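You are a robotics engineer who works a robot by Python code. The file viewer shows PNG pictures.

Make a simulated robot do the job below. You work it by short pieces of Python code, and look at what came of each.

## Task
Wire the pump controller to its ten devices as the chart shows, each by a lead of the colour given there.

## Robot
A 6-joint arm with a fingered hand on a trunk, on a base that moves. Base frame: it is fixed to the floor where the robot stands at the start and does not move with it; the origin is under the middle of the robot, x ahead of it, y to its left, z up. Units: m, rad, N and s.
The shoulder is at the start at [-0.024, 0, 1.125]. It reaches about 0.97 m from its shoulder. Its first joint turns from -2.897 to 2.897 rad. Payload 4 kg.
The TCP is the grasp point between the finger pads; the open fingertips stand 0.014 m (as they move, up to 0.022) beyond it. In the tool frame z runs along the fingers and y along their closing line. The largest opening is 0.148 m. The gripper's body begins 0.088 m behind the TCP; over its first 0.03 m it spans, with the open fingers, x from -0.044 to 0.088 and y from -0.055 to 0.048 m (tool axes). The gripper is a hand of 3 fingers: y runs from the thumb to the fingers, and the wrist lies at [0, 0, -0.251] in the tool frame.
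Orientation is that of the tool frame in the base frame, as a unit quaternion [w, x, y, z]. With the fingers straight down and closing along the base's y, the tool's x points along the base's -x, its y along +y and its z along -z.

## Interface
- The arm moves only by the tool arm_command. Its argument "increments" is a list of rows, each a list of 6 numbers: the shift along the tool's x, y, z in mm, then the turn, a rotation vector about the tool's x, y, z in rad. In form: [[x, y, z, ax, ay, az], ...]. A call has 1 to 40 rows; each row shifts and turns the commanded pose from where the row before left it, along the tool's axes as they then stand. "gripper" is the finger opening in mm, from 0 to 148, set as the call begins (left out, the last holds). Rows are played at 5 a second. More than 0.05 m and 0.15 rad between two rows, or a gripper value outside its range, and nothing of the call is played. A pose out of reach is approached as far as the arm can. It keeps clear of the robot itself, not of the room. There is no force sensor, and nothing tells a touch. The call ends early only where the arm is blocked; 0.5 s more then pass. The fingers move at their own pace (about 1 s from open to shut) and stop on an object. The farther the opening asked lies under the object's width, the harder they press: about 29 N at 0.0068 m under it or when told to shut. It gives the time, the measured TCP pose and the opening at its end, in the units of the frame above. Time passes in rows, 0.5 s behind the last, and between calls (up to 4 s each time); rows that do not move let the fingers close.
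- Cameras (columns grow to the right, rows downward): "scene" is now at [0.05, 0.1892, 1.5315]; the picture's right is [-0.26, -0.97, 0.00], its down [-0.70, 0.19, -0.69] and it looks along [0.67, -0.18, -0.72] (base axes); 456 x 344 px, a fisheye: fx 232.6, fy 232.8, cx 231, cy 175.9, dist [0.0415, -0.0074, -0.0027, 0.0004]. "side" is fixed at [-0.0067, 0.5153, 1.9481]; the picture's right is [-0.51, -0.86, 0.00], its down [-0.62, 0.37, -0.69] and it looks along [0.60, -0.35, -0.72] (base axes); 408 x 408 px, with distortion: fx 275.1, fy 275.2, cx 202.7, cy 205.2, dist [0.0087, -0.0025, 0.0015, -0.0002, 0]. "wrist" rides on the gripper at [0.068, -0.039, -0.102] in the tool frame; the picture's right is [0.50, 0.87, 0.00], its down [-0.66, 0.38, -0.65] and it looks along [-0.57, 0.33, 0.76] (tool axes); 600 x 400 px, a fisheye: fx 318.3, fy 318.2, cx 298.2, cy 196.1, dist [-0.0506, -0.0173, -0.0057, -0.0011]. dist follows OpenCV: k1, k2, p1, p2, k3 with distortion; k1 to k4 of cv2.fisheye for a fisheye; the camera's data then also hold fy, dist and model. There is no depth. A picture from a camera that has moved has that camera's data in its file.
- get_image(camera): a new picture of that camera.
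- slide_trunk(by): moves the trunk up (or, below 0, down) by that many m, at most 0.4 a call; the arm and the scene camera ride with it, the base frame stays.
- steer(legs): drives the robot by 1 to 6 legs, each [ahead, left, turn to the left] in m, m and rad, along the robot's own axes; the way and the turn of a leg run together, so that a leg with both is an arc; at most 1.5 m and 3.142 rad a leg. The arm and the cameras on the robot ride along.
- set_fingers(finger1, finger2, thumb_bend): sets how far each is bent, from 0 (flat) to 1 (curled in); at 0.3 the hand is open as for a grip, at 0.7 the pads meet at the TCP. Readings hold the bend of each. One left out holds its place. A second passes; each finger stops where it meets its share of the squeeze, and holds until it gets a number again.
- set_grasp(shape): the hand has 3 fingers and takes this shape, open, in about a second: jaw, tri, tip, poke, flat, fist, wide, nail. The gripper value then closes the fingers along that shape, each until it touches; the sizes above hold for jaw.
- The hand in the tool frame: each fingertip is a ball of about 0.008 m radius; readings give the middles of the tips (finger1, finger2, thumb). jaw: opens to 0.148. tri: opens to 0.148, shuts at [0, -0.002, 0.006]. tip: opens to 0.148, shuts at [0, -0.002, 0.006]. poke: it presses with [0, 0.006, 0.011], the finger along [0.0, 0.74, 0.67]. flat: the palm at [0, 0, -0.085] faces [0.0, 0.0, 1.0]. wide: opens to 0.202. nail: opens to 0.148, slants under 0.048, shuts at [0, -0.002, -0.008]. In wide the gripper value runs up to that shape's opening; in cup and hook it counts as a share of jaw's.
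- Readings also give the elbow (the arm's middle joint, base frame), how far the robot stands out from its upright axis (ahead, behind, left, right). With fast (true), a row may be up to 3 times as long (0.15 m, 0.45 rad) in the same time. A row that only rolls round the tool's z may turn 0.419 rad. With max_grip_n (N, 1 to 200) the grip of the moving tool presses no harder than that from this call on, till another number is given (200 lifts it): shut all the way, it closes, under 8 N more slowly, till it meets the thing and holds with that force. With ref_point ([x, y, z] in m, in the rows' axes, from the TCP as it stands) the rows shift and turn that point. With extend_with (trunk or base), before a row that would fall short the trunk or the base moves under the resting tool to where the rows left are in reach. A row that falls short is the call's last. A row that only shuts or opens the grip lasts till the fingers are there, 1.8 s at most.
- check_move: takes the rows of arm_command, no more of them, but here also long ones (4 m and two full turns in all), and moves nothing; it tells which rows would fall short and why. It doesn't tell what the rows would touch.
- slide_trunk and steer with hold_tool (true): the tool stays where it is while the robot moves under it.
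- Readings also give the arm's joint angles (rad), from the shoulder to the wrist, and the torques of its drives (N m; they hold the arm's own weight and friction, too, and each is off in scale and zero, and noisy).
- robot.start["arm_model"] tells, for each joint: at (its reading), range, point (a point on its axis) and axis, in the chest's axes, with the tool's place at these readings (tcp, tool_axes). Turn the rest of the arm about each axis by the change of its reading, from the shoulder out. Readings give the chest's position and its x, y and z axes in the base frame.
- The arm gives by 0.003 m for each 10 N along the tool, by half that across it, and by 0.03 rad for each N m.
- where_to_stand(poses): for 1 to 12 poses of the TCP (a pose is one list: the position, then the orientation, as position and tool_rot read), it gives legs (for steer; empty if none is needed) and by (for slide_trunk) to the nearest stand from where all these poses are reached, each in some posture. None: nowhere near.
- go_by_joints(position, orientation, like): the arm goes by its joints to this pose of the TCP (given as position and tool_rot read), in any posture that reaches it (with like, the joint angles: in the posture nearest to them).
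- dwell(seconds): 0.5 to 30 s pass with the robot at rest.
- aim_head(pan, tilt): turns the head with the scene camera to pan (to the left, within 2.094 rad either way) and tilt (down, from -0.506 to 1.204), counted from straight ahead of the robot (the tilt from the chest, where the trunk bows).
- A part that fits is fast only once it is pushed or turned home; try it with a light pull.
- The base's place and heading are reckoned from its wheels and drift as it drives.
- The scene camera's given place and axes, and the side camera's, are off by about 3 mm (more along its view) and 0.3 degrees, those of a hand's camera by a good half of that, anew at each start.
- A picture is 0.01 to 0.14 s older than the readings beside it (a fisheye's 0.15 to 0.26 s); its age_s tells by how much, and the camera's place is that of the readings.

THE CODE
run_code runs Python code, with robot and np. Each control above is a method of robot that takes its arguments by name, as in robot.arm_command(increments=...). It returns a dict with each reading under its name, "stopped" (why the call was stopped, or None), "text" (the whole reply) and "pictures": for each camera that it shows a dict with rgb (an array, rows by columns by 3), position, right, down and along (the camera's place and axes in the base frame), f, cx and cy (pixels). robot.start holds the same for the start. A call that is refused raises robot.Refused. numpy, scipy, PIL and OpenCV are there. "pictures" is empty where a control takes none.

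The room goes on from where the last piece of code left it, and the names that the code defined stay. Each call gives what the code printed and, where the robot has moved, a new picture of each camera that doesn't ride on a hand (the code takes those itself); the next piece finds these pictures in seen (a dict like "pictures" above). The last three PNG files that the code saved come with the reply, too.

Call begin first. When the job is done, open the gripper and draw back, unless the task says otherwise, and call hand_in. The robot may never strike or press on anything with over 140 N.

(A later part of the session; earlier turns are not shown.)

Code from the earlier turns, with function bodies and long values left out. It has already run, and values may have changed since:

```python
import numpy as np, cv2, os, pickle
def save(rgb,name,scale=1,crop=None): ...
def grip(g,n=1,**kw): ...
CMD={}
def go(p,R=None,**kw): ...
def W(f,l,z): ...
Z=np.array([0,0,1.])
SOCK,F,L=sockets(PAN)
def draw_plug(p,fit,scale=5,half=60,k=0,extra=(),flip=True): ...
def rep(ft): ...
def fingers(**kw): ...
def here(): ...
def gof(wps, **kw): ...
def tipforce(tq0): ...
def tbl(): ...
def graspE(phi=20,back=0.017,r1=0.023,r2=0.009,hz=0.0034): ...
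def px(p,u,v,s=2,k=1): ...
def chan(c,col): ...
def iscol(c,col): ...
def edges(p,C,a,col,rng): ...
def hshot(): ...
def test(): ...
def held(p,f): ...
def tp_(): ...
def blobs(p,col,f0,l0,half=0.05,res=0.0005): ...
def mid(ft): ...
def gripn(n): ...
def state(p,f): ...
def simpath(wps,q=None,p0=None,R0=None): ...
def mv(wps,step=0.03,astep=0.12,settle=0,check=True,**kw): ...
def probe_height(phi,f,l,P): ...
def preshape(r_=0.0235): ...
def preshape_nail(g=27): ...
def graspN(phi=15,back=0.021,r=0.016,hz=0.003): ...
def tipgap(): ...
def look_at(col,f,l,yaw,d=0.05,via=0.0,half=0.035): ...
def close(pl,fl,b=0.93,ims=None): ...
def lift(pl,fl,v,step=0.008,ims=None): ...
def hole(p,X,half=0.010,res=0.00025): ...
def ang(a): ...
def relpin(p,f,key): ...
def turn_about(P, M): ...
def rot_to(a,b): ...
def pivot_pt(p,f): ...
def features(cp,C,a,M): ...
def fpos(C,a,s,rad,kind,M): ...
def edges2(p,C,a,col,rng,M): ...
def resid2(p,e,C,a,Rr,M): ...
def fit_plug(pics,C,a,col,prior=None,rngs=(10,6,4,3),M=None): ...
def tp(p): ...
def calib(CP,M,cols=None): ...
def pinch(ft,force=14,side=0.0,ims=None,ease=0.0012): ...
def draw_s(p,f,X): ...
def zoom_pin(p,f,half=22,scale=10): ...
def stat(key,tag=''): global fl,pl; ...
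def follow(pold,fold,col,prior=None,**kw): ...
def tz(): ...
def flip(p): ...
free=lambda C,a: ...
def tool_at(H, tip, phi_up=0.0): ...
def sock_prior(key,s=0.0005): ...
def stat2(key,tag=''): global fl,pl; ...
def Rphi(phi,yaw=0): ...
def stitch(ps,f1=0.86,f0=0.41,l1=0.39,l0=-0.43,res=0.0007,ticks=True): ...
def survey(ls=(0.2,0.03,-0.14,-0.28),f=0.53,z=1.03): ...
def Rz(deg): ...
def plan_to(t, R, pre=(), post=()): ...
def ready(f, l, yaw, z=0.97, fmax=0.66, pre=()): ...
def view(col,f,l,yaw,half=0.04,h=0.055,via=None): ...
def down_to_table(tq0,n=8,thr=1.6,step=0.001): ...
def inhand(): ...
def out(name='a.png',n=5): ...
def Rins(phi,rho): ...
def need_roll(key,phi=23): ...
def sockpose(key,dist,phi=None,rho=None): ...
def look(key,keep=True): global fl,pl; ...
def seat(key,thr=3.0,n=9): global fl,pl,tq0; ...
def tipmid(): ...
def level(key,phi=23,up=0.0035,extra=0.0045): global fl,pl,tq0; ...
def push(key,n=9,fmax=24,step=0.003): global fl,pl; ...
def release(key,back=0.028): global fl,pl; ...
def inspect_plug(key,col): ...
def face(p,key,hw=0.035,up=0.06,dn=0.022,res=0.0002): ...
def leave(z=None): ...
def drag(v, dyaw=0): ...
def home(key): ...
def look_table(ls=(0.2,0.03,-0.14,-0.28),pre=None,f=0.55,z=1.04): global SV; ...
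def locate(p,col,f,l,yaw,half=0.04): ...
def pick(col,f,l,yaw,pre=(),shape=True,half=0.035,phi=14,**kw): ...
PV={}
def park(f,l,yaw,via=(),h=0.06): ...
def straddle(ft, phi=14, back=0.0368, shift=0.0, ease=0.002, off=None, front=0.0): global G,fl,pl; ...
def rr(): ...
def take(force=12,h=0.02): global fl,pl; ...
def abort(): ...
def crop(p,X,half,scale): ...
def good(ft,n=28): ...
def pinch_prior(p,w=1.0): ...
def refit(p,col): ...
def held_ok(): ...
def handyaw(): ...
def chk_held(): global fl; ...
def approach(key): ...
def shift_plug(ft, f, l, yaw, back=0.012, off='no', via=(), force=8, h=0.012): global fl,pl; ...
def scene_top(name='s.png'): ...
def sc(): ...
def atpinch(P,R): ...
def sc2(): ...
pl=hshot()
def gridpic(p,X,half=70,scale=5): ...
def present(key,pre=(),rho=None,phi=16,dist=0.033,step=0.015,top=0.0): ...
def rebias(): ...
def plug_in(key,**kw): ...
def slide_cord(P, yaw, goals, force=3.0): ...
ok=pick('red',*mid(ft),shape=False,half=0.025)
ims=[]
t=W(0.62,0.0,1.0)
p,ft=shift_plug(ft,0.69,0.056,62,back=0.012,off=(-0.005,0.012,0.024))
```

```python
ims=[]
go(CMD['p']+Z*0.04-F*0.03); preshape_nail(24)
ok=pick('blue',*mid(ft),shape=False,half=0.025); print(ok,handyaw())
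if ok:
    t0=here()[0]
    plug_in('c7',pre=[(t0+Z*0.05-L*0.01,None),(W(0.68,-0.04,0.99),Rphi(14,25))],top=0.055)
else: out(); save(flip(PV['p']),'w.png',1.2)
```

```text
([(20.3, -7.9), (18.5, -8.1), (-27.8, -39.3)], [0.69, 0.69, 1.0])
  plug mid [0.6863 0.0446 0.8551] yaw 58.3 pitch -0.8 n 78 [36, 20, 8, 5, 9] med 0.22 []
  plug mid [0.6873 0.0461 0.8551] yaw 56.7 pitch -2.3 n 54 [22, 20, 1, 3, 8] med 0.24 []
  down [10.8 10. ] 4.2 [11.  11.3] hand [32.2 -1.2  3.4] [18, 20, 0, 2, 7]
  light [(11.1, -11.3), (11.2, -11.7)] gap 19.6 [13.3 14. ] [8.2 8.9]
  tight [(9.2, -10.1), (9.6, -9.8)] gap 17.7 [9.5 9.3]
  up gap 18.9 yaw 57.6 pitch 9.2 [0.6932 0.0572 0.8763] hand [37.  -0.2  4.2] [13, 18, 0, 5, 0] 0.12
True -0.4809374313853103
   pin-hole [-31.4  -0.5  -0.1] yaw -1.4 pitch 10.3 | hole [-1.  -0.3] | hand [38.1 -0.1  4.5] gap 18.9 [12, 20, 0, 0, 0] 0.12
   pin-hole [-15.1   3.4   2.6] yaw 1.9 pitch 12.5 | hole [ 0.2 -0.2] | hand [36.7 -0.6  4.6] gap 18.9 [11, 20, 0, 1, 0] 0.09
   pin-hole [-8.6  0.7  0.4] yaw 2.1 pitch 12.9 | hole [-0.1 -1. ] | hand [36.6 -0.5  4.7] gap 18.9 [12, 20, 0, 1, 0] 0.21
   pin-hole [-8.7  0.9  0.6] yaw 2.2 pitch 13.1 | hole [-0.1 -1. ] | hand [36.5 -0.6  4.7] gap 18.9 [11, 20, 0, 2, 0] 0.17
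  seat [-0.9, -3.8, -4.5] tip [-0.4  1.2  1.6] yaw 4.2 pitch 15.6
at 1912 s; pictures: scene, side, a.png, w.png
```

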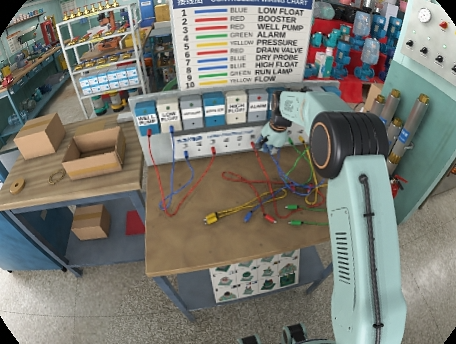

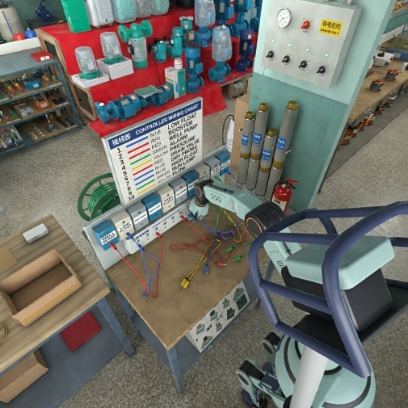

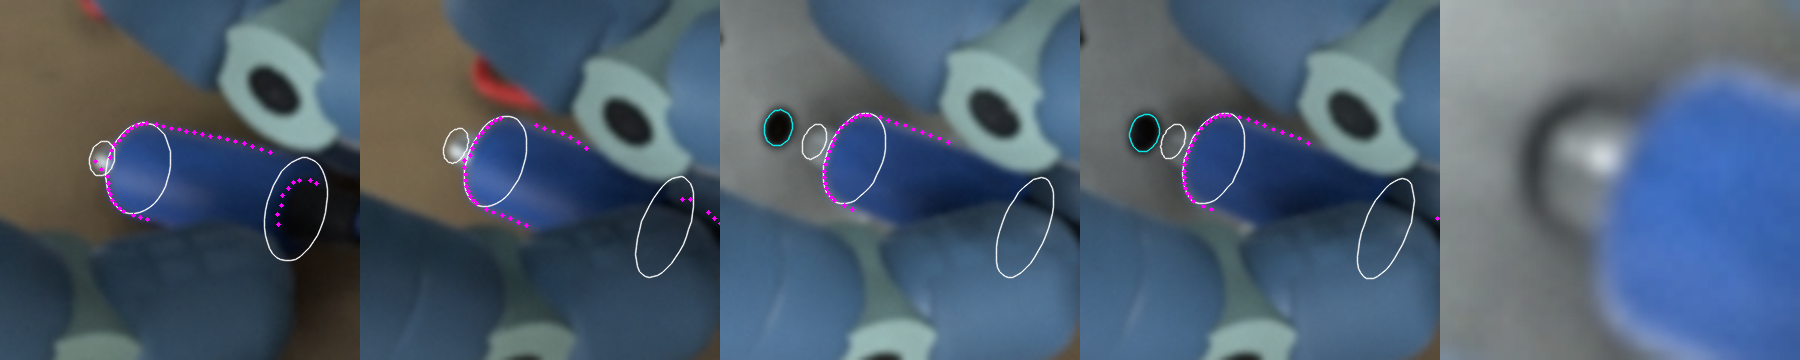

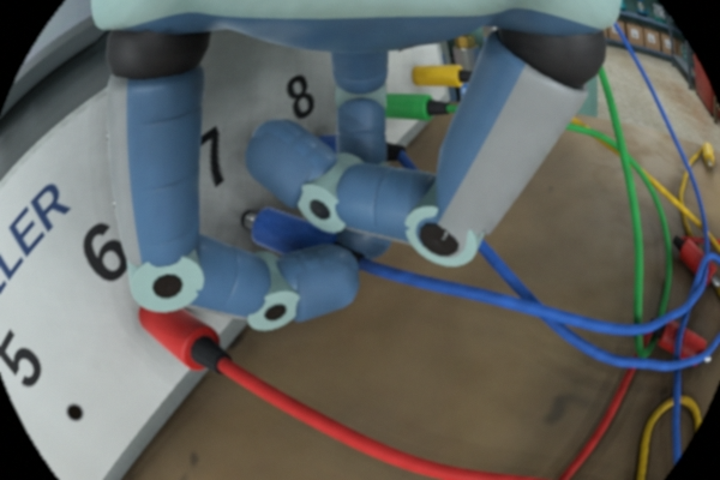

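```python
ims=[]
p=home('c7'); out()
if p is not pl: look_table(ls=(0.10,-0.05,-0.2,-0.3))
```

```text
level F [-10.5   0.8   3.1] gap 19.3 tips [-41.3  -0.2   2.5] front [-5.9  0.2  0.2] yaw -2.3 pitch -0.7 back 35.4 off [-1.8  1.9] [17, 13, 0, 2, 0]
   push F -6.5 -1.0 -0.1 tips [-40.1  -0.8   4.1] front -2.7 yaw -1.8 pitch -0.8 gap 19.5 24
   push F -8.5 -0.1 -0.1 tips [-39.9  -0.4   2.5] front -4.2 yaw -1.5 pitch -1.2 gap 18.8 24
   push F -7.3 -0.6 -0.1 tips [-37.2   0.5   2.4] front -1.3 yaw -3.5 pitch -2.0 gap 19.0 33
   push F -9.7 -0.8 -0.7 tips [-34.7   0.2   3. ] front 2.1 yaw -2.9 pitch -1.3 gap 19.0 25
   push F -15.4 1.2 0.5 tips [-34.5  -0.7   3.7] front 1.6 yaw -3.2 pitch -3.1 gap 18.1 33
  pull [(2.0, -39.4), (1.0, -42.7), (1.8, -44.3)] front -1.1 yaw 0.2 pitch -2.4 [18, 9, 0, 0, 0]
  seated c7 front -0.4 yaw -0.7 pitch -3.5 [32, 16, 8, 10, 9] 0.20
at 1937 s; pictures: scene, side, a.png, top.png
```

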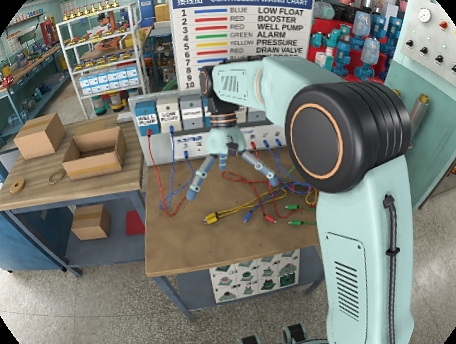

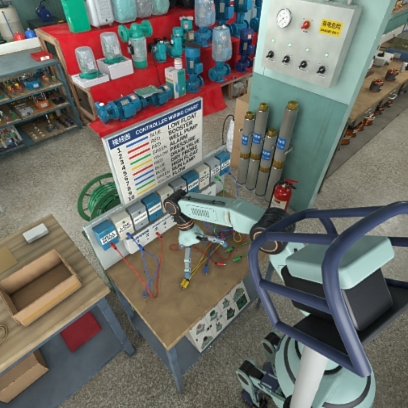

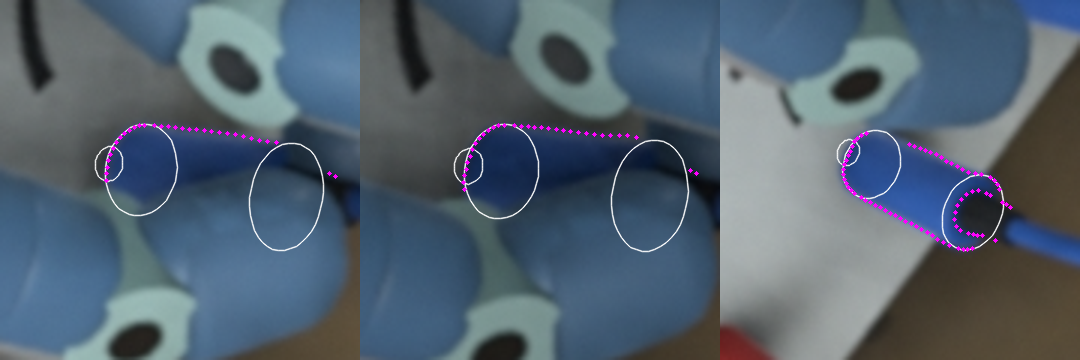

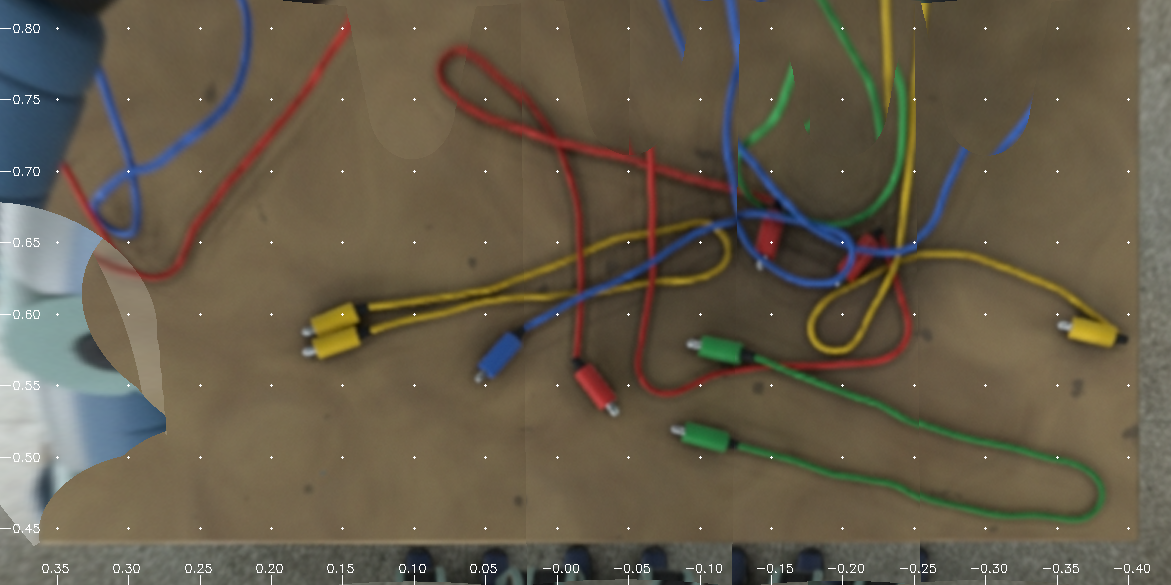

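```python
ims=[]
ok=pick('red',0.55,-0.028,-140,pre=[],half=0.025); print(ok,handyaw())
S=[]
if ok:
    t0=here()[0]
    w=plan_to(atpinch(W(0.57,0.12,1.0),Rphi(14,20))[0],Rphi(14,20),[(t0+Z*0.09,None)])+[atpinch(W(0.59,0.24,1.03),Rphi(22,80))]
    gof(w,step=0.015,astep=0.11,settle=1); S.append(sc2())
    gof([atpinch(W(0.59,0.36,1.06),Rphi(35,90))],step=0.012,astep=0.1,settle=1); S.append(sc2()); print(tipgap())
    save(np.hstack(S),'s.png')
else: out(); save(flip(PV['p']),'w.png',1.2)
```

```text
([(19.4, -8.4), (18.9, -8.1), (-27.4, -37.9)], [0.69, 0.69, 1.0])
  plug mid [ 0.5488 -0.0265  0.8549] yaw -142.6 pitch -0.0 n 85 [36, 20, 8, 12, 9] med 0.11 []
  plug mid [ 0.5495 -0.0272  0.8551] yaw -143.3 pitch -0.5 n 50 [17, 20, 0, 6, 7] med 0.23 []
  down [10.5  9.9] 2.3 [11.4 10.7] hand [32.9 -0.4  3.2] [15, 20, 4, 4, 7]
  light [(11.8, -12.5), (11.9, -12.8)] gap 19.8 [14.3 13.9] [9.1 9.2]
  tight [(10.0, -10.7), (10.0, -10.6)] gap 17.1 [8.9 9. ]
  up gap 17.1 yaw -143.3 pitch -7.9 [ 0.5377 -0.0353  0.8758] hand [36.7  1.3 -5.6] [6, 20, 0, 9, 2] 0.72
True 0.29268423904823465
0.018306829326784034
at 1986 s; pictures: scene, side, s.png
```

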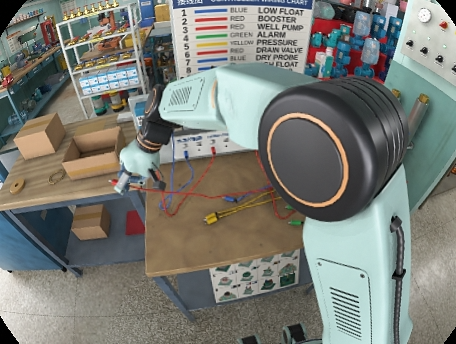

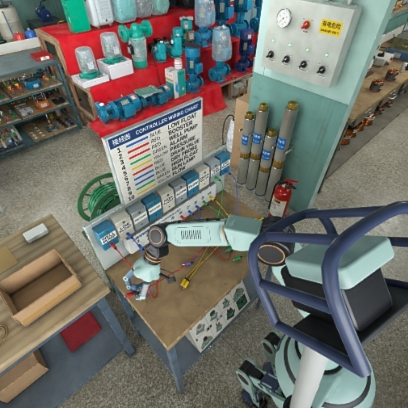

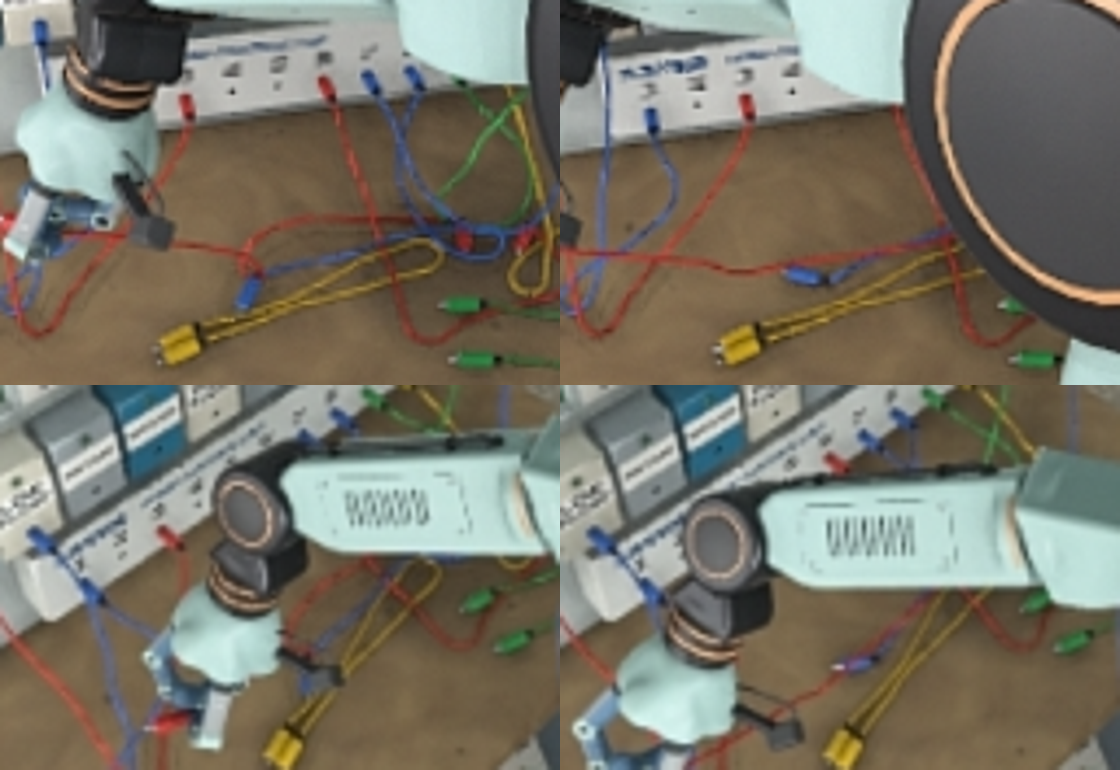

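```python
S=[]
gof([atpinch(W(0.60,0.46,1.09),Rphi(40,90))],step=0.012,astep=0.1,settle=1); S.append(sc2()); print(tipgap())
gof([atpinch(W(0.62,0.55,1.10),Rphi(42,90))],step=0.012,astep=0.1,settle=1); S.append(sc2()); print(tipgap())
save(np.hstack(S),'s.png')
```

```text
0.018306829326784034
0.018306829326784034
at 1991 s; pictures: scene, side, s.png
```

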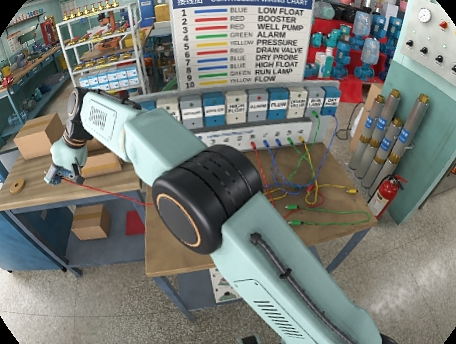

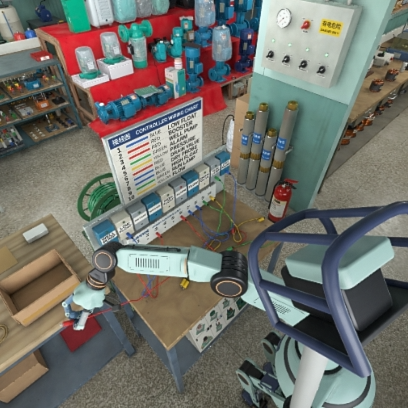

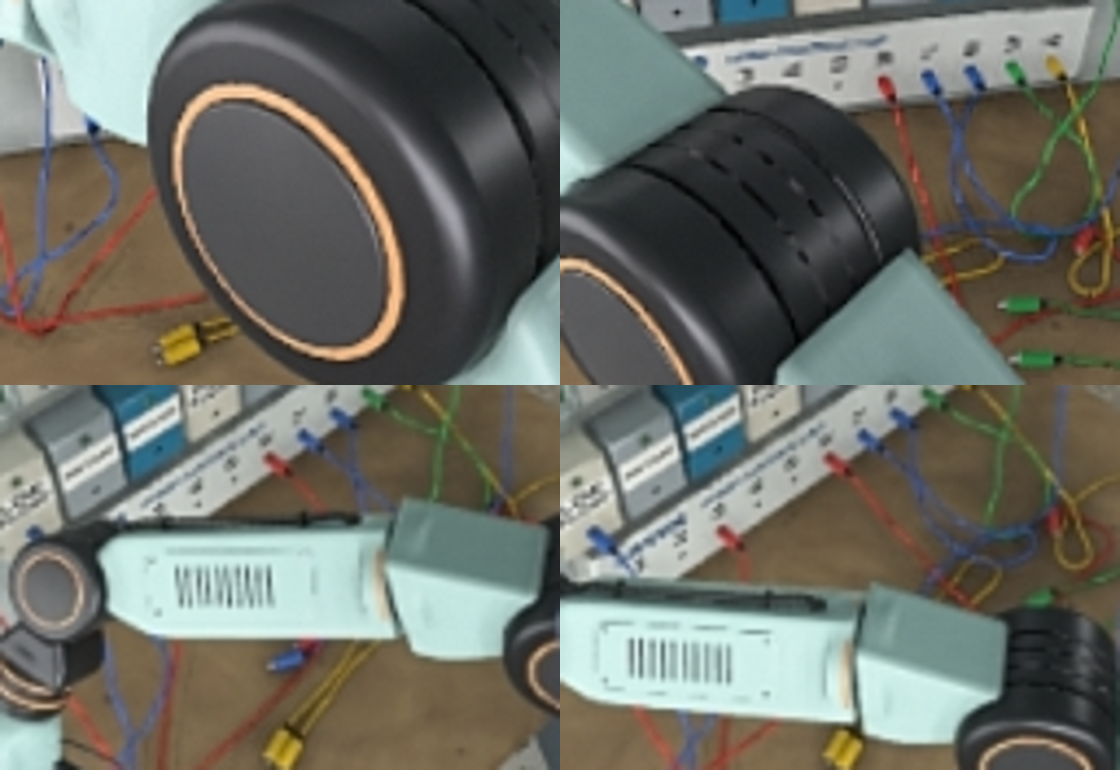

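```python
ims=[]
gof([atpinch(W(0.59,0.36,1.08),Rphi(25,70)),atpinch(W(0.62,0.2,1.02),Rphi(16,20))],step=0.018,astep=0.11,settle=3)
pl=hshot(); fl=refit(pl,'red'); print((np.array(inhand())*1000).round(1),handyaw(),ang(fl['a']),fl['kinds']); ims.append(draw_plug(pl,fl,3))
plug_in('c2',top=0.05)
```

```text
[40.4 -1.2  3.1] 9.371702810171092 yaw 10.6 pitch 6.0 [11, 17, 0, 2, 2]
   pin-hole [-34.3   1.1   0.7] yaw 2.0 pitch 8.2 | hole [ 0.2 -0.3] | hand [38.8 -0.9  3.3] gap 18.3 [9, 19, 0, 1, 1] 0.25
   pin-hole [-13.2  -0.8  -1.2] yaw 0.4 pitch 8.7 | hole [-0.9 -0.1] | hand [38.9 -0.5  3.8] gap 18.3 [9, 17, 0, 2, 2] 0.15
   pin-hole [-10.7   1.4   2.9] yaw 1.9 pitch 11.2 | hole [-0.1 -0.8] | hand [37.8 -0.2  4.3] gap 18.3 [9, 17, 0, 0, 0] 0.13
   pin-hole [-10.4   1.2   2.6] yaw 1.4 pitch 10.6 | hole [-0.  -0.8] | hand [38.1 -0.3  4.2] gap 18.3 [9, 17, 0, 0, 1] 0.10
  seat [-0.9, -1.5, -4.0] tip [ 1.5 -0.3 -1.2] yaw -0.6 pitch 9.6
at 2005 s; pictures: scene, side, a.png, w.png
```

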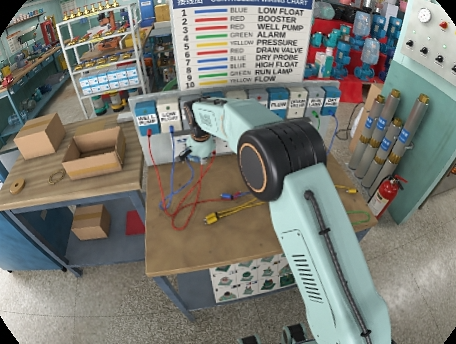

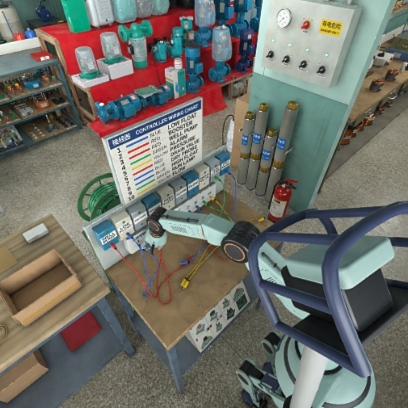

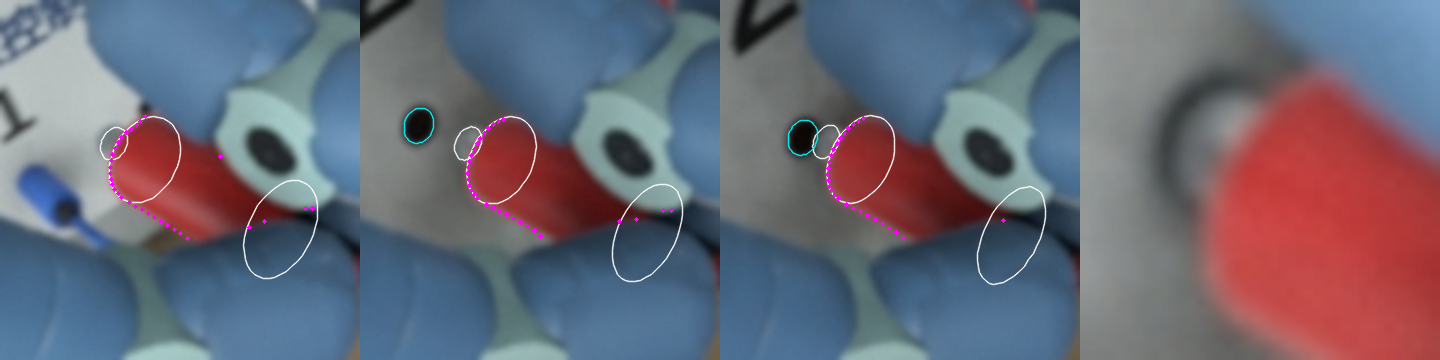

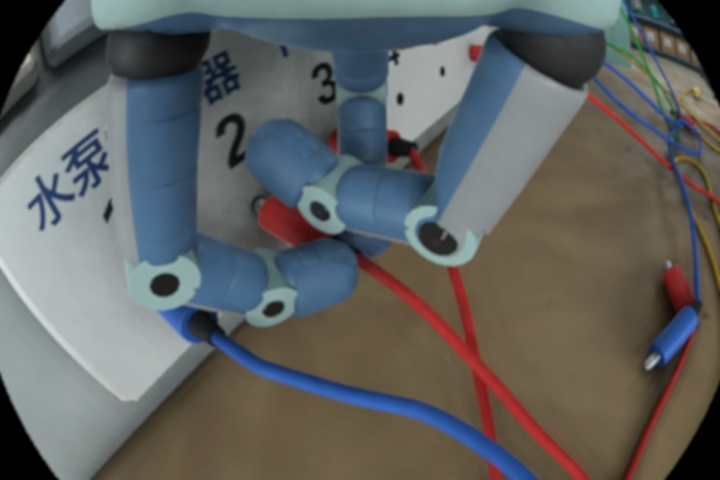

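```python
ims=[]; p=home('c2'); out()
if p is not pl: look_table(ls=(0.12,-0.03,-0.18,-0.3))
```

```text
level F [-7.3 -0.3  1.3] gap 19.1 tips [-43.1  -0.3   2.4] front [-9.5  0.8  0.2] yaw -2.4 pitch -4.1 back 33.7 off [-2.5 -0.2] [10, 14, 0, 1, 1]
   push F -6.6 -0.8 -0.1 tips [-41.4   0.1   3.7] front -5.6 yaw -7.3 pitch -8.2 gap 19.4 25
   push F -9.3 -0.8 -0.1 tips [-40.3   0.6   2.1] front -6.0 yaw -8.3 pitch -6.8 gap 19.4 25
   push F -10.1 -0.3 1.1 tips [-38.1  -0.7   2.8] front -2.9 yaw -2.9 pitch -2.8 gap 18.8 25
   push F -9.8 -0.9 -0.1 tips [-35.5  -0.5   3.3] front 0.4 yaw -2.9 pitch -3.9 gap 19.5 27
   push F -11.5 -0.3 1.2 tips [-36.2  -0.3   2.7] front -1.6 yaw -10.3 pitch -8.6 gap 20.5 25
   push F -15.8 0.0 1.8 tips [-34.8  -0.1   3.4] front 2.0 yaw 2.3 pitch 3.5 gap 20.0 22
  pull [(0.4, -40.5), (-1.1, -44.6), (0.5, -46.1)] front -1.8 yaw -2.3 pitch -3.0 [17, 11, 0, 0, 3]
  seated c2 front -0.3 yaw -0.8 pitch -1.0 [35, 17, 8, 14, 9] 0.21
at 2031 s; pictures: scene, side, a.png, top.png
```

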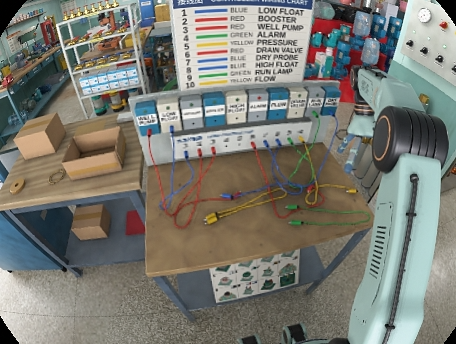

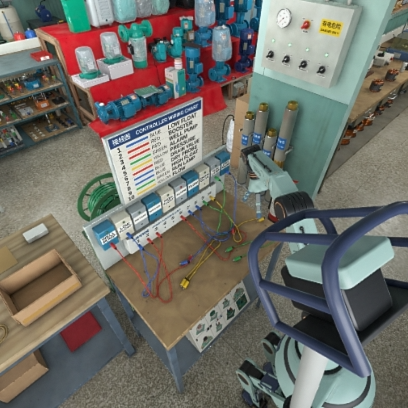

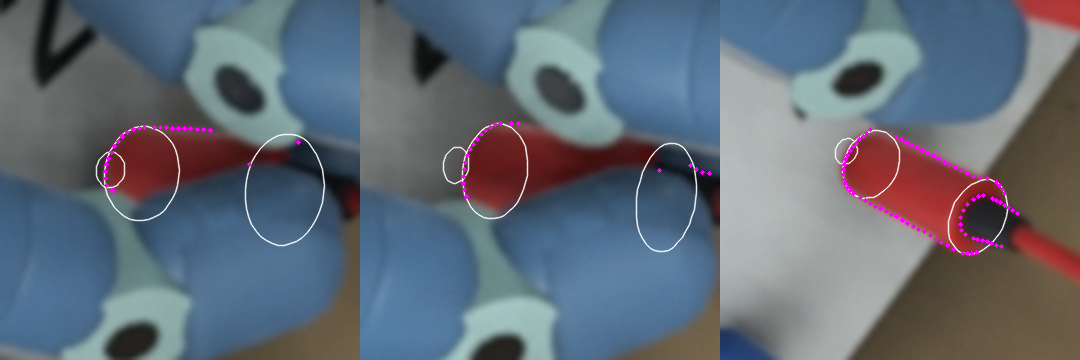

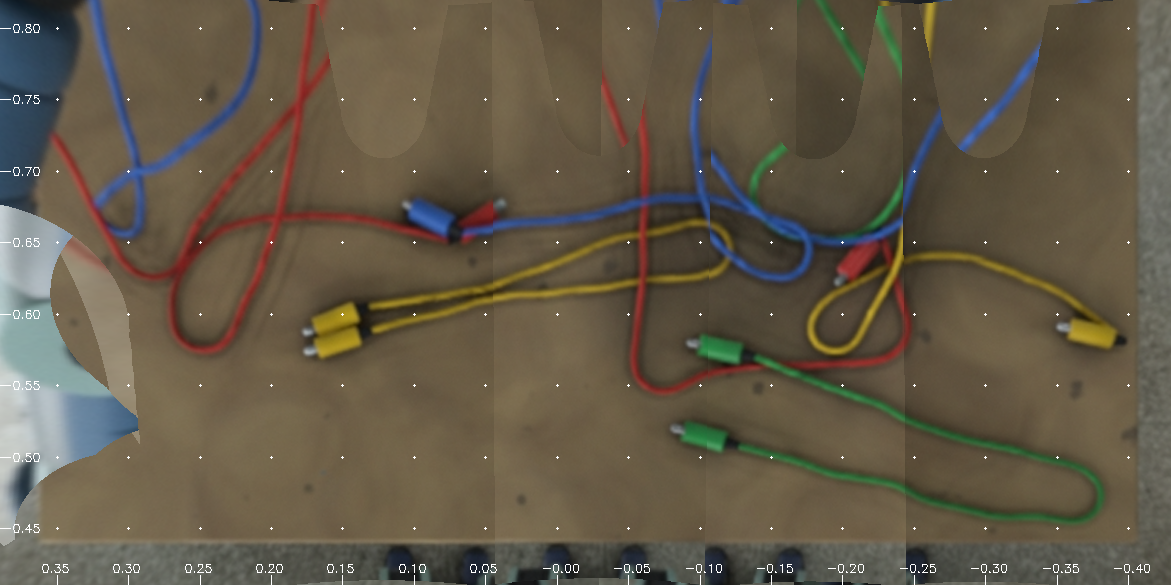

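```python
import glob
import inspect
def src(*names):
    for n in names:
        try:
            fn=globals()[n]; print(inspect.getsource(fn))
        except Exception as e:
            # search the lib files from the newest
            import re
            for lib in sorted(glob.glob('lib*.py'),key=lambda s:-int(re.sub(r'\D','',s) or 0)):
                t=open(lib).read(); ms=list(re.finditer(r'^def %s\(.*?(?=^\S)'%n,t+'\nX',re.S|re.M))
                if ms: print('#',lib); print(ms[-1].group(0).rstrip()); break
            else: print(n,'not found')
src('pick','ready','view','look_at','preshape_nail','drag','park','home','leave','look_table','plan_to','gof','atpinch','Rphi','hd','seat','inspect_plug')
```

```text
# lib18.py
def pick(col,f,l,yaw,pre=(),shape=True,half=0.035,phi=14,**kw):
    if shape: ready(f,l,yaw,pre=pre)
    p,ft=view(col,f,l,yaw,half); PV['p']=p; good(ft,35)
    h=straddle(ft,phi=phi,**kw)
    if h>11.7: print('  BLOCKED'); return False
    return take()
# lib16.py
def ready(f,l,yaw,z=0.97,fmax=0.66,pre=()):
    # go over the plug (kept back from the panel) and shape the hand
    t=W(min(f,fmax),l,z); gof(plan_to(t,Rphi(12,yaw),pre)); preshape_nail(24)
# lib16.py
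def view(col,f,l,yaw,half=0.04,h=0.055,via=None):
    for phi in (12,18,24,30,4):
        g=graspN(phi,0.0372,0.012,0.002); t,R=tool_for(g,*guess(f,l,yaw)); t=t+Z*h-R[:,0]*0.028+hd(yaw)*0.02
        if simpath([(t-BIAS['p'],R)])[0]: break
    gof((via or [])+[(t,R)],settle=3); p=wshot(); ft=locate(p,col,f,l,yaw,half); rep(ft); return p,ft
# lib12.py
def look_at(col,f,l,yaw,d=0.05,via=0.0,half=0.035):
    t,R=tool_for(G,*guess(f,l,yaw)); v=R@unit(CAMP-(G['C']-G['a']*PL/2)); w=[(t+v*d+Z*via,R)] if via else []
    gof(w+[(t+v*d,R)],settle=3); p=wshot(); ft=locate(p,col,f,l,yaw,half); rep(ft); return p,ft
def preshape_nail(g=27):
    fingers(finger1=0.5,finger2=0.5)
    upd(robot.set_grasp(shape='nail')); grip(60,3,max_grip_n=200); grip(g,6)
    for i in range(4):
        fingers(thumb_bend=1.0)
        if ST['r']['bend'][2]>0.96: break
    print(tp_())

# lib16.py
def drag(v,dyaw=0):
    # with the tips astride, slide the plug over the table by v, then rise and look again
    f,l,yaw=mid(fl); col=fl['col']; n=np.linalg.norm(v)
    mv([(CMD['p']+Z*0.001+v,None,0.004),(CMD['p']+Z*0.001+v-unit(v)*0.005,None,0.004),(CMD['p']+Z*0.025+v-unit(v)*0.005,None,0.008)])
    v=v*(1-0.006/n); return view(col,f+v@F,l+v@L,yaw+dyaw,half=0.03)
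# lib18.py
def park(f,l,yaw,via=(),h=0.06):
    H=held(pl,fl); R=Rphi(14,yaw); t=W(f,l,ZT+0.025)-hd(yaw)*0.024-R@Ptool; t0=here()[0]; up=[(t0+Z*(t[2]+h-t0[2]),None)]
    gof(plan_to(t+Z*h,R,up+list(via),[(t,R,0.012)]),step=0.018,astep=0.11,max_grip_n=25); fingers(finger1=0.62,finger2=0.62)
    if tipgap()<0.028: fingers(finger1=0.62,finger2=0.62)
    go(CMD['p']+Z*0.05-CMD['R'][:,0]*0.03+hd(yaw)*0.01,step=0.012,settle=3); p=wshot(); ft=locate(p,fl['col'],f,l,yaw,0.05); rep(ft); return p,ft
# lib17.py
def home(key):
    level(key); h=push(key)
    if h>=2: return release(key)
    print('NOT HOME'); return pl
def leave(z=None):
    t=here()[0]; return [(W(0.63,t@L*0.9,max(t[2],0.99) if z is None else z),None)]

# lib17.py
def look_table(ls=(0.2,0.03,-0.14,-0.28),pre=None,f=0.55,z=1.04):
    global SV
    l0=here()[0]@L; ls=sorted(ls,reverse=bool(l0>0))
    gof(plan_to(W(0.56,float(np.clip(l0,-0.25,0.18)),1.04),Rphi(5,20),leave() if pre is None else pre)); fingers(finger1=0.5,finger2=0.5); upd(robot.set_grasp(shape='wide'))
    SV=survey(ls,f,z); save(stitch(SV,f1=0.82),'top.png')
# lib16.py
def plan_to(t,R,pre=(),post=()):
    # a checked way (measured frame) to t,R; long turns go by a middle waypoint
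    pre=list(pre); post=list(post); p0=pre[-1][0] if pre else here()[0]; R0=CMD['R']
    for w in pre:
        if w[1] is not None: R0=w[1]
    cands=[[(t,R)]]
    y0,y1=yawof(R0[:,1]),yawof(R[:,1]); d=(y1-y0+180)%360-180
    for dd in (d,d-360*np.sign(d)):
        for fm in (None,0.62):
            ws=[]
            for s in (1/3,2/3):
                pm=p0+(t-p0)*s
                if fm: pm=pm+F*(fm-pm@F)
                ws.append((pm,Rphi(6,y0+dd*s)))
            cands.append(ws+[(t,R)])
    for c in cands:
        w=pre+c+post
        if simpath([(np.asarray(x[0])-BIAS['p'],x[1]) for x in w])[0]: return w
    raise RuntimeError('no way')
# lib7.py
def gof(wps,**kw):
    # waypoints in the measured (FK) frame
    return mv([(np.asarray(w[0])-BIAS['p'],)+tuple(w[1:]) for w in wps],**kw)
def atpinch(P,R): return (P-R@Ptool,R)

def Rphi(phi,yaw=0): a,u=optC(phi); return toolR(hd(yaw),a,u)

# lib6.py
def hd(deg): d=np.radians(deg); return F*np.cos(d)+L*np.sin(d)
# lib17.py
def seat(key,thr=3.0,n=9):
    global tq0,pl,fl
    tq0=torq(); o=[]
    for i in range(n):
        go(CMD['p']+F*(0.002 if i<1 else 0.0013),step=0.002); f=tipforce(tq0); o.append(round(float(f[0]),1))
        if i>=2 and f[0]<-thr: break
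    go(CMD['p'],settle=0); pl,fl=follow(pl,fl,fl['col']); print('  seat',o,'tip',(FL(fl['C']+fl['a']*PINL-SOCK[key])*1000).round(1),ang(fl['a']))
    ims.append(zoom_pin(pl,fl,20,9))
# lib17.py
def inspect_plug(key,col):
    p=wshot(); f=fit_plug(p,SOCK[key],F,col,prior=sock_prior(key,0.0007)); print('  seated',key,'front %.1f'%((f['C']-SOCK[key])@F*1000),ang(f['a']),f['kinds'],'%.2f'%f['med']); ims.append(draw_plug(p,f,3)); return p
at 2031 s; pictures: none, as the robot has not moved
```

```python
ims=[]
ready(0.667,0.088,70,fmax=0.64); grip(27,4); fingers(thumb_bend=1.0); print(tp_())
p,ft=view('blue',0.667,0.088,70,0.03); save(flip(p),'w.png',1.6)
fr=locate(p,'red',0.67,0.055,-70,0.025); rep(fr)
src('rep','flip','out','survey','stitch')
```

```text
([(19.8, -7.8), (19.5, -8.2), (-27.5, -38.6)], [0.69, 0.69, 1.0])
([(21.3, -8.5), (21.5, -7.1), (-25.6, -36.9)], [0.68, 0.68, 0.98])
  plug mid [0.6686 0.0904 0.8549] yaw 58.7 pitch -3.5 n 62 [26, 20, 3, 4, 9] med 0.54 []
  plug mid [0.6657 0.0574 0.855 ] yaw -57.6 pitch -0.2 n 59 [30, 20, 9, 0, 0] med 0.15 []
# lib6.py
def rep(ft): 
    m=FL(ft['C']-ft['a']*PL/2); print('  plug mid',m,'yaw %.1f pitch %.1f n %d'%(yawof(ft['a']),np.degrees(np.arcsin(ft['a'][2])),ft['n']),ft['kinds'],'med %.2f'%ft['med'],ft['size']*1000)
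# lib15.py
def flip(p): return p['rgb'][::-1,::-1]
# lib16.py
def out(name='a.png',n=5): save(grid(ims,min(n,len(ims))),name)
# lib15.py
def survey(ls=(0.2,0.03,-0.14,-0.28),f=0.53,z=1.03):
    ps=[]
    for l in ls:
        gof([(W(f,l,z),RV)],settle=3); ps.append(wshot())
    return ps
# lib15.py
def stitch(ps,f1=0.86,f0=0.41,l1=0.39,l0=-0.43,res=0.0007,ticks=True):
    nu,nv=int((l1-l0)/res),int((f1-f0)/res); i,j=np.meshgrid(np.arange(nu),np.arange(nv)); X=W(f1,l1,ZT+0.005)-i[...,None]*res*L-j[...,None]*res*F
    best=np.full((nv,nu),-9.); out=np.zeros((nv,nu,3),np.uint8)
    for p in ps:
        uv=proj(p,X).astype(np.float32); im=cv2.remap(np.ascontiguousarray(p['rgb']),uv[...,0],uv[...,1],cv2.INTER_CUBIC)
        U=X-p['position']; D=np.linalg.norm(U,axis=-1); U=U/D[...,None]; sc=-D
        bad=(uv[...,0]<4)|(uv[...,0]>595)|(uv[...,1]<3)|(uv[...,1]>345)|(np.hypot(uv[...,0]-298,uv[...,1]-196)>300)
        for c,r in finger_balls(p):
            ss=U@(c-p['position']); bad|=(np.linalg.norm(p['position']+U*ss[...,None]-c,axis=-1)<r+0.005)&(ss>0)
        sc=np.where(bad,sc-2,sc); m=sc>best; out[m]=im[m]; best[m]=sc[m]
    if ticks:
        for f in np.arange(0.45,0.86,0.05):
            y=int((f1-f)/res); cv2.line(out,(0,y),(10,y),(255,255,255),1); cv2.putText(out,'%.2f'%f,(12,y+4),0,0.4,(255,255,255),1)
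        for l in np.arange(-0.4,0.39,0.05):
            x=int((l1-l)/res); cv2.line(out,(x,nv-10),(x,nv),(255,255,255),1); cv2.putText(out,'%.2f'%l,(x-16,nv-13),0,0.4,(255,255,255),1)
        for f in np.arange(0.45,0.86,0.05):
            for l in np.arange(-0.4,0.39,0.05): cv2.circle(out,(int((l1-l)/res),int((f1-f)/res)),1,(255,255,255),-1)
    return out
at 2047 s; pictures: scene, side, w.png
```

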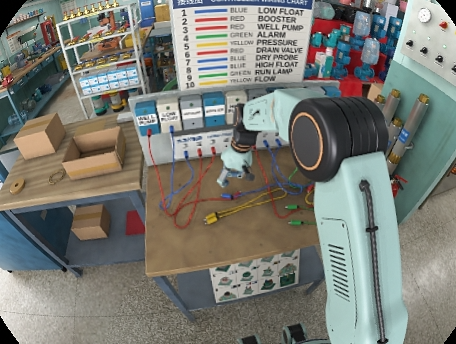

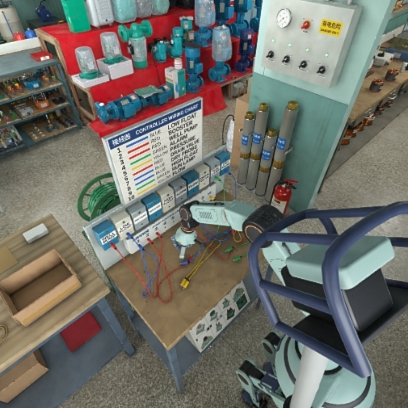

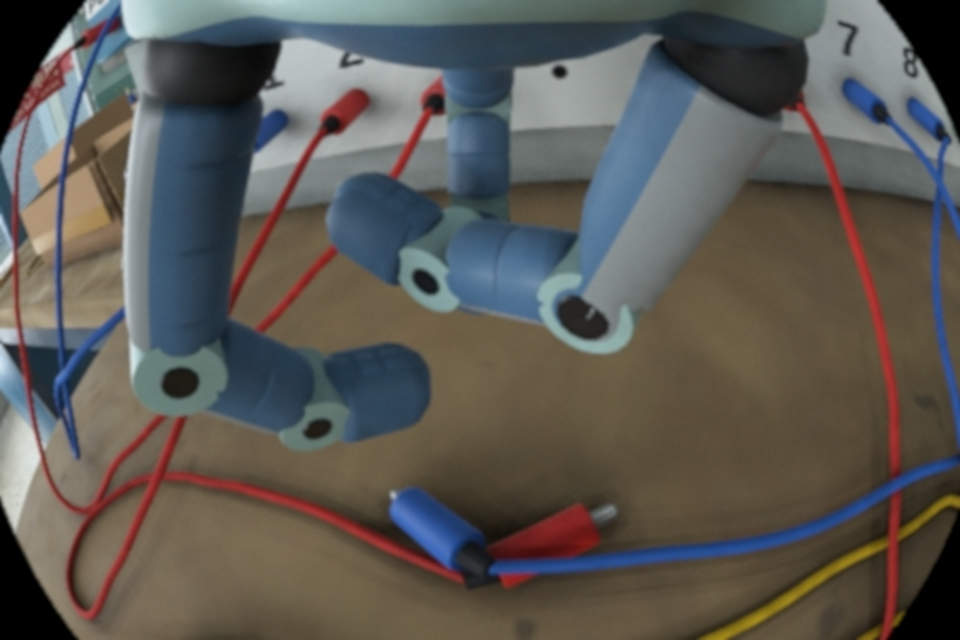

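```python
ims=[]
p,ft=shift_plug(ft,0.53,0.04,108,back=0.012,off=(-0.005,0.012,0.024),via=[(0.61,0.075,85)],h=0.025)
out(); 
if p is not None: save(flip(p),'w.png',1.4)
```

```text
plug mid [0.6703 0.0897 0.8547] yaw 64.6 pitch -4.3 n 58 [23, 20, 4, 2, 9] med 0.53 []
  down [11.9 10.5] 2.9 [13.1 11.8] hand [8.2 0.  6.2] [12, 11, 2, 3, 1]
  body [(13.5, -8.9), (16.1, -9.7)] gap 26.8 [13.  14.2]
  carried gap 25.2
  plug mid [0.5362 0.0365 0.8549] yaw 112.7 pitch -0.6 n 84 [36, 20, 8, 11, 9] med 0.16 []
at 2067 s; pictures: scene, side, a.png, w.png
```

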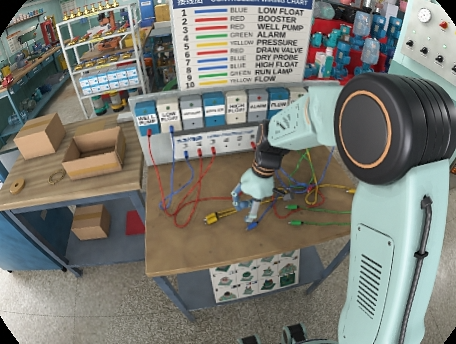

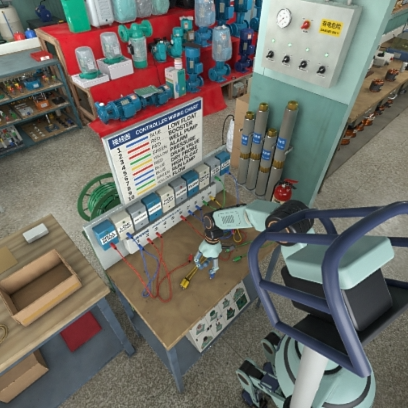

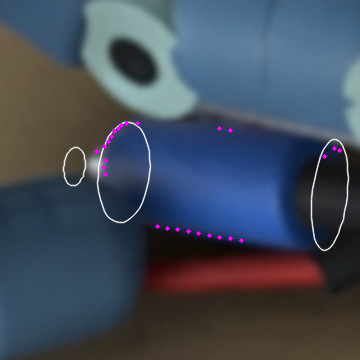

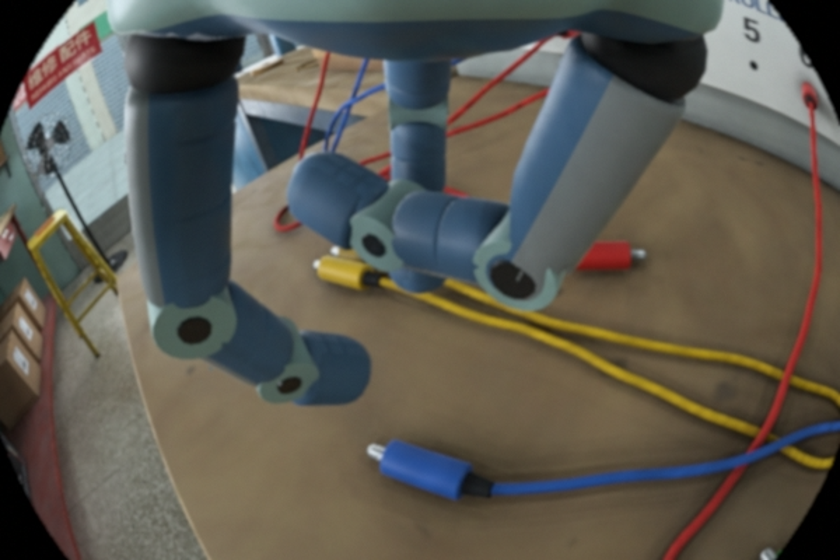

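```python
ims=[]
ok=pick('green',0.514,-0.105,77,pre=[(here()[0]+Z*0.03,None)],shape=True,half=0.025,phi=14); print(ok, handyaw())
out(); save(flip(pl),'w.png',1.2)
```

```text
([(20.1, -8.6), (19.5, -8.0), (-26.1, -37.1)], [0.69, 0.7, 0.99])
  plug mid [ 0.5152 -0.1017  0.8547] yaw 74.9 pitch -1.3 n 80 [36, 20, 8, 7, 9] med 0.15 []
  plug mid [ 0.5153 -0.1022  0.855 ] yaw 72.8 pitch -2.6 n 49 [18, 19, 0, 5, 7] med 0.15 []
  down [10.2  9.9] 2.0 [ 9.2 10.1] hand [34.3  0.6  1.4] [16, 20, 0, 4, 7]
  trimmed [32.5 -0.7  1.5] [ 9.8 10.7]
  light [(12.5, -13.2), (11.5, -13.0)] gap 21.6 [14.3 14.2] [10.   9.8]
  tight [(10.4, -11.6), (11.0, -10.9)] gap 19.9 [9.7 9.3]
  up gap 19.0 yaw 71.0 pitch 2.8 [ 0.52   -0.0884  0.875 ] hand [37.1  0.4  2.9] [14, 19, 0, 6, 0] 0.16
True 1.9496100818558972
at 2099 s; pictures: scene, side, a.png, w.png
```

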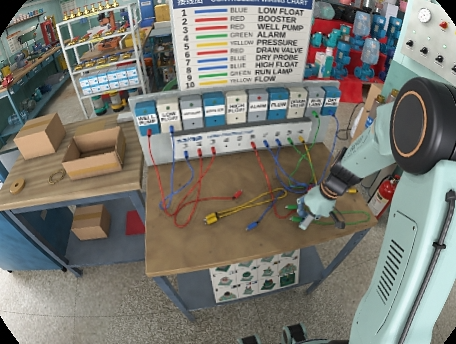

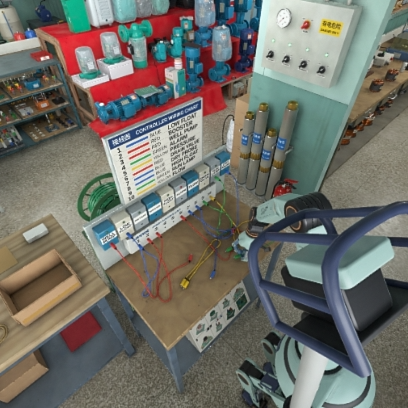

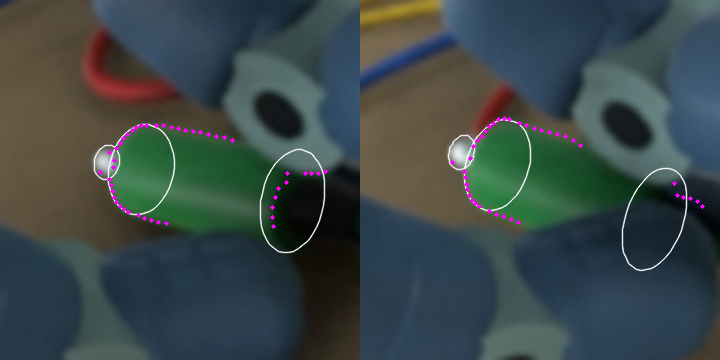

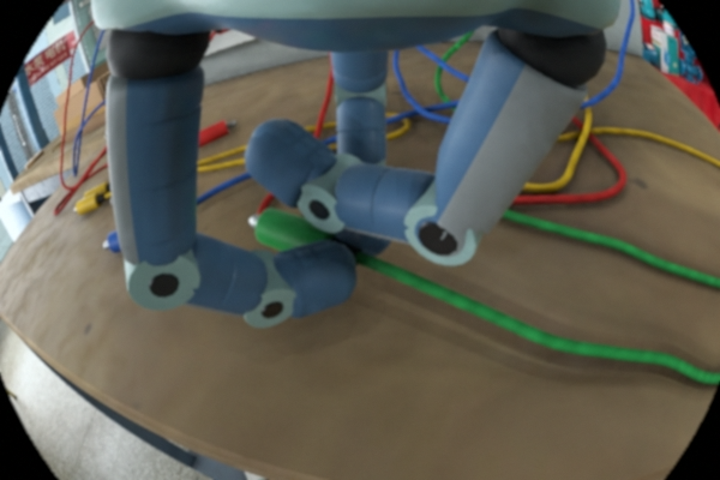

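```python
ims=[]; t0=here()[0]
plug_in('c4',pre=[(t0+Z*0.035,None),atpinch(W(0.53,0.02,0.915),Rphi(14,60)),atpinch(W(0.63,0.05,0.94),Rphi(14,20))],top=0.04)
```

```text
pin-hole [-33.3  -1.    1.2] yaw -1.0 pitch 7.9 | hole [-0.4  0.2] | hand [36.7  0.2  3.7] gap 19.0 [11, 20, 0, 1, 0] 0.08
   pin-hole [-13.5   1.5   0.5] yaw 0.4 pitch 7.9 | hole [1.3 0.1] | hand [36.4 -0.   3.6] gap 19.0 [8, 20, 0, 1, 0] 0.16
   pin-hole [-10.    0.6   1.1] yaw 0.7 pitch 8.8 | hole [-0.9 -0.6] | hand [36.  -0.   3.8] gap 19.0 [11, 20, 0, 1, 0] 0.13
   pin-hole [-10.4   0.8   1.5] yaw 1.0 pitch 9.4 | hole [-0.9 -0.6] | hand [35.7 -0.1  3.8] gap 19.0 [9, 20, 0, 1, 0] 0.12
  seat [-1.0, -3.4, -4.1] tip [-0.6  0.9  0.4] yaw 1.2 pitch 12.1
at 2111 s; pictures: scene, side, a.png, w.png
```

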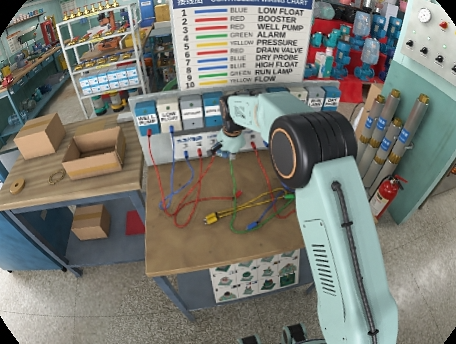

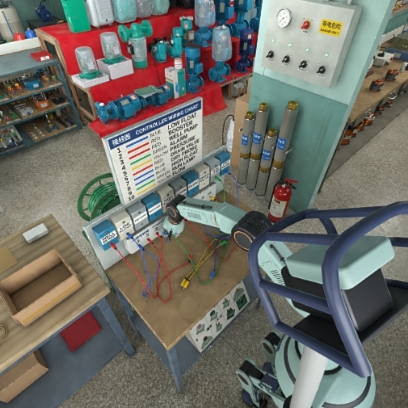

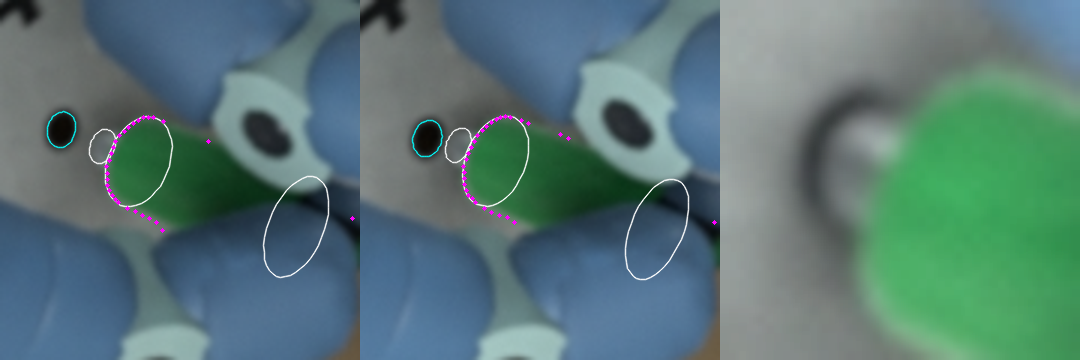

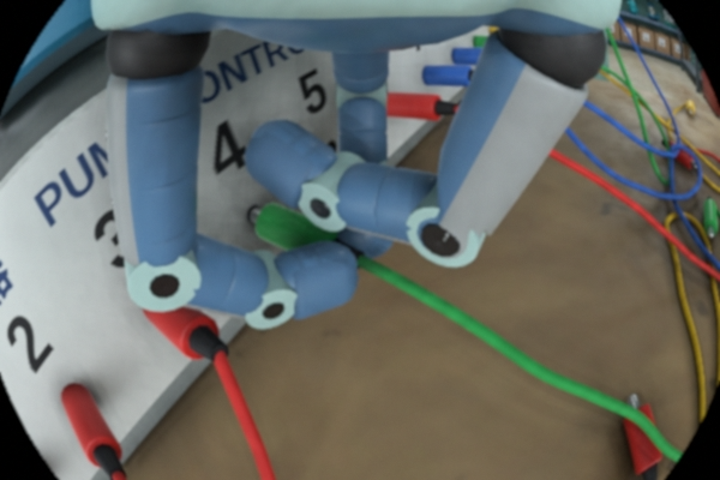

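```python
ims=[]; p=home('c4'); out()
if p is not pl: look_table(ls=(0.12,-0.03,-0.18,-0.3))
```

```text
level F [-9.3  0.7  1.5] gap 18.6 tips [-41.7  -0.2   3. ] front [-7.4 -0.2  0.9] yaw -3.5 pitch -1.0 back 34.2 off [-2.1  1.5] [7, 13, 0, 4, 0]
   push F -7.6 -0.4 0.2 tips [-40.1  -0.3   3.3] front -4.9 yaw -3.3 pitch -2.3 gap 17.0 25
   push F -10.3 -1.0 1.3 tips [-40.   -0.3   3.6] front -3.6 yaw -1.9 pitch -0.3 gap 19.2 27
   push F -8.4 -0.7 0.9 tips [-37.7   0.1   2.5] front -1.8 yaw -1.5 pitch -0.0 gap 19.7 23
   push F -9.5 -0.2 0.3 tips [-35.5  -0.4   2.1] front -0.5 yaw -1.8 pitch -0.1 gap 19.7 25
   push F -13.1 -0.9 0.6 tips [-34.3  -0.5   3.3] front 0.9 yaw -2.2 pitch -1.1 gap 19.1 21
  pull [(2.1, -39.9), (-0.1, -43.7), (-1.1, -44.1)] front -2.0 yaw 0.6 pitch -3.3 [16, 10, 0, 1, 0]
  seated c4 front -0.9 yaw -1.1 pitch -5.4 [35, 14, 8, 14, 9] 0.38
at 2136 s; pictures: scene, side, a.png, top.png
```

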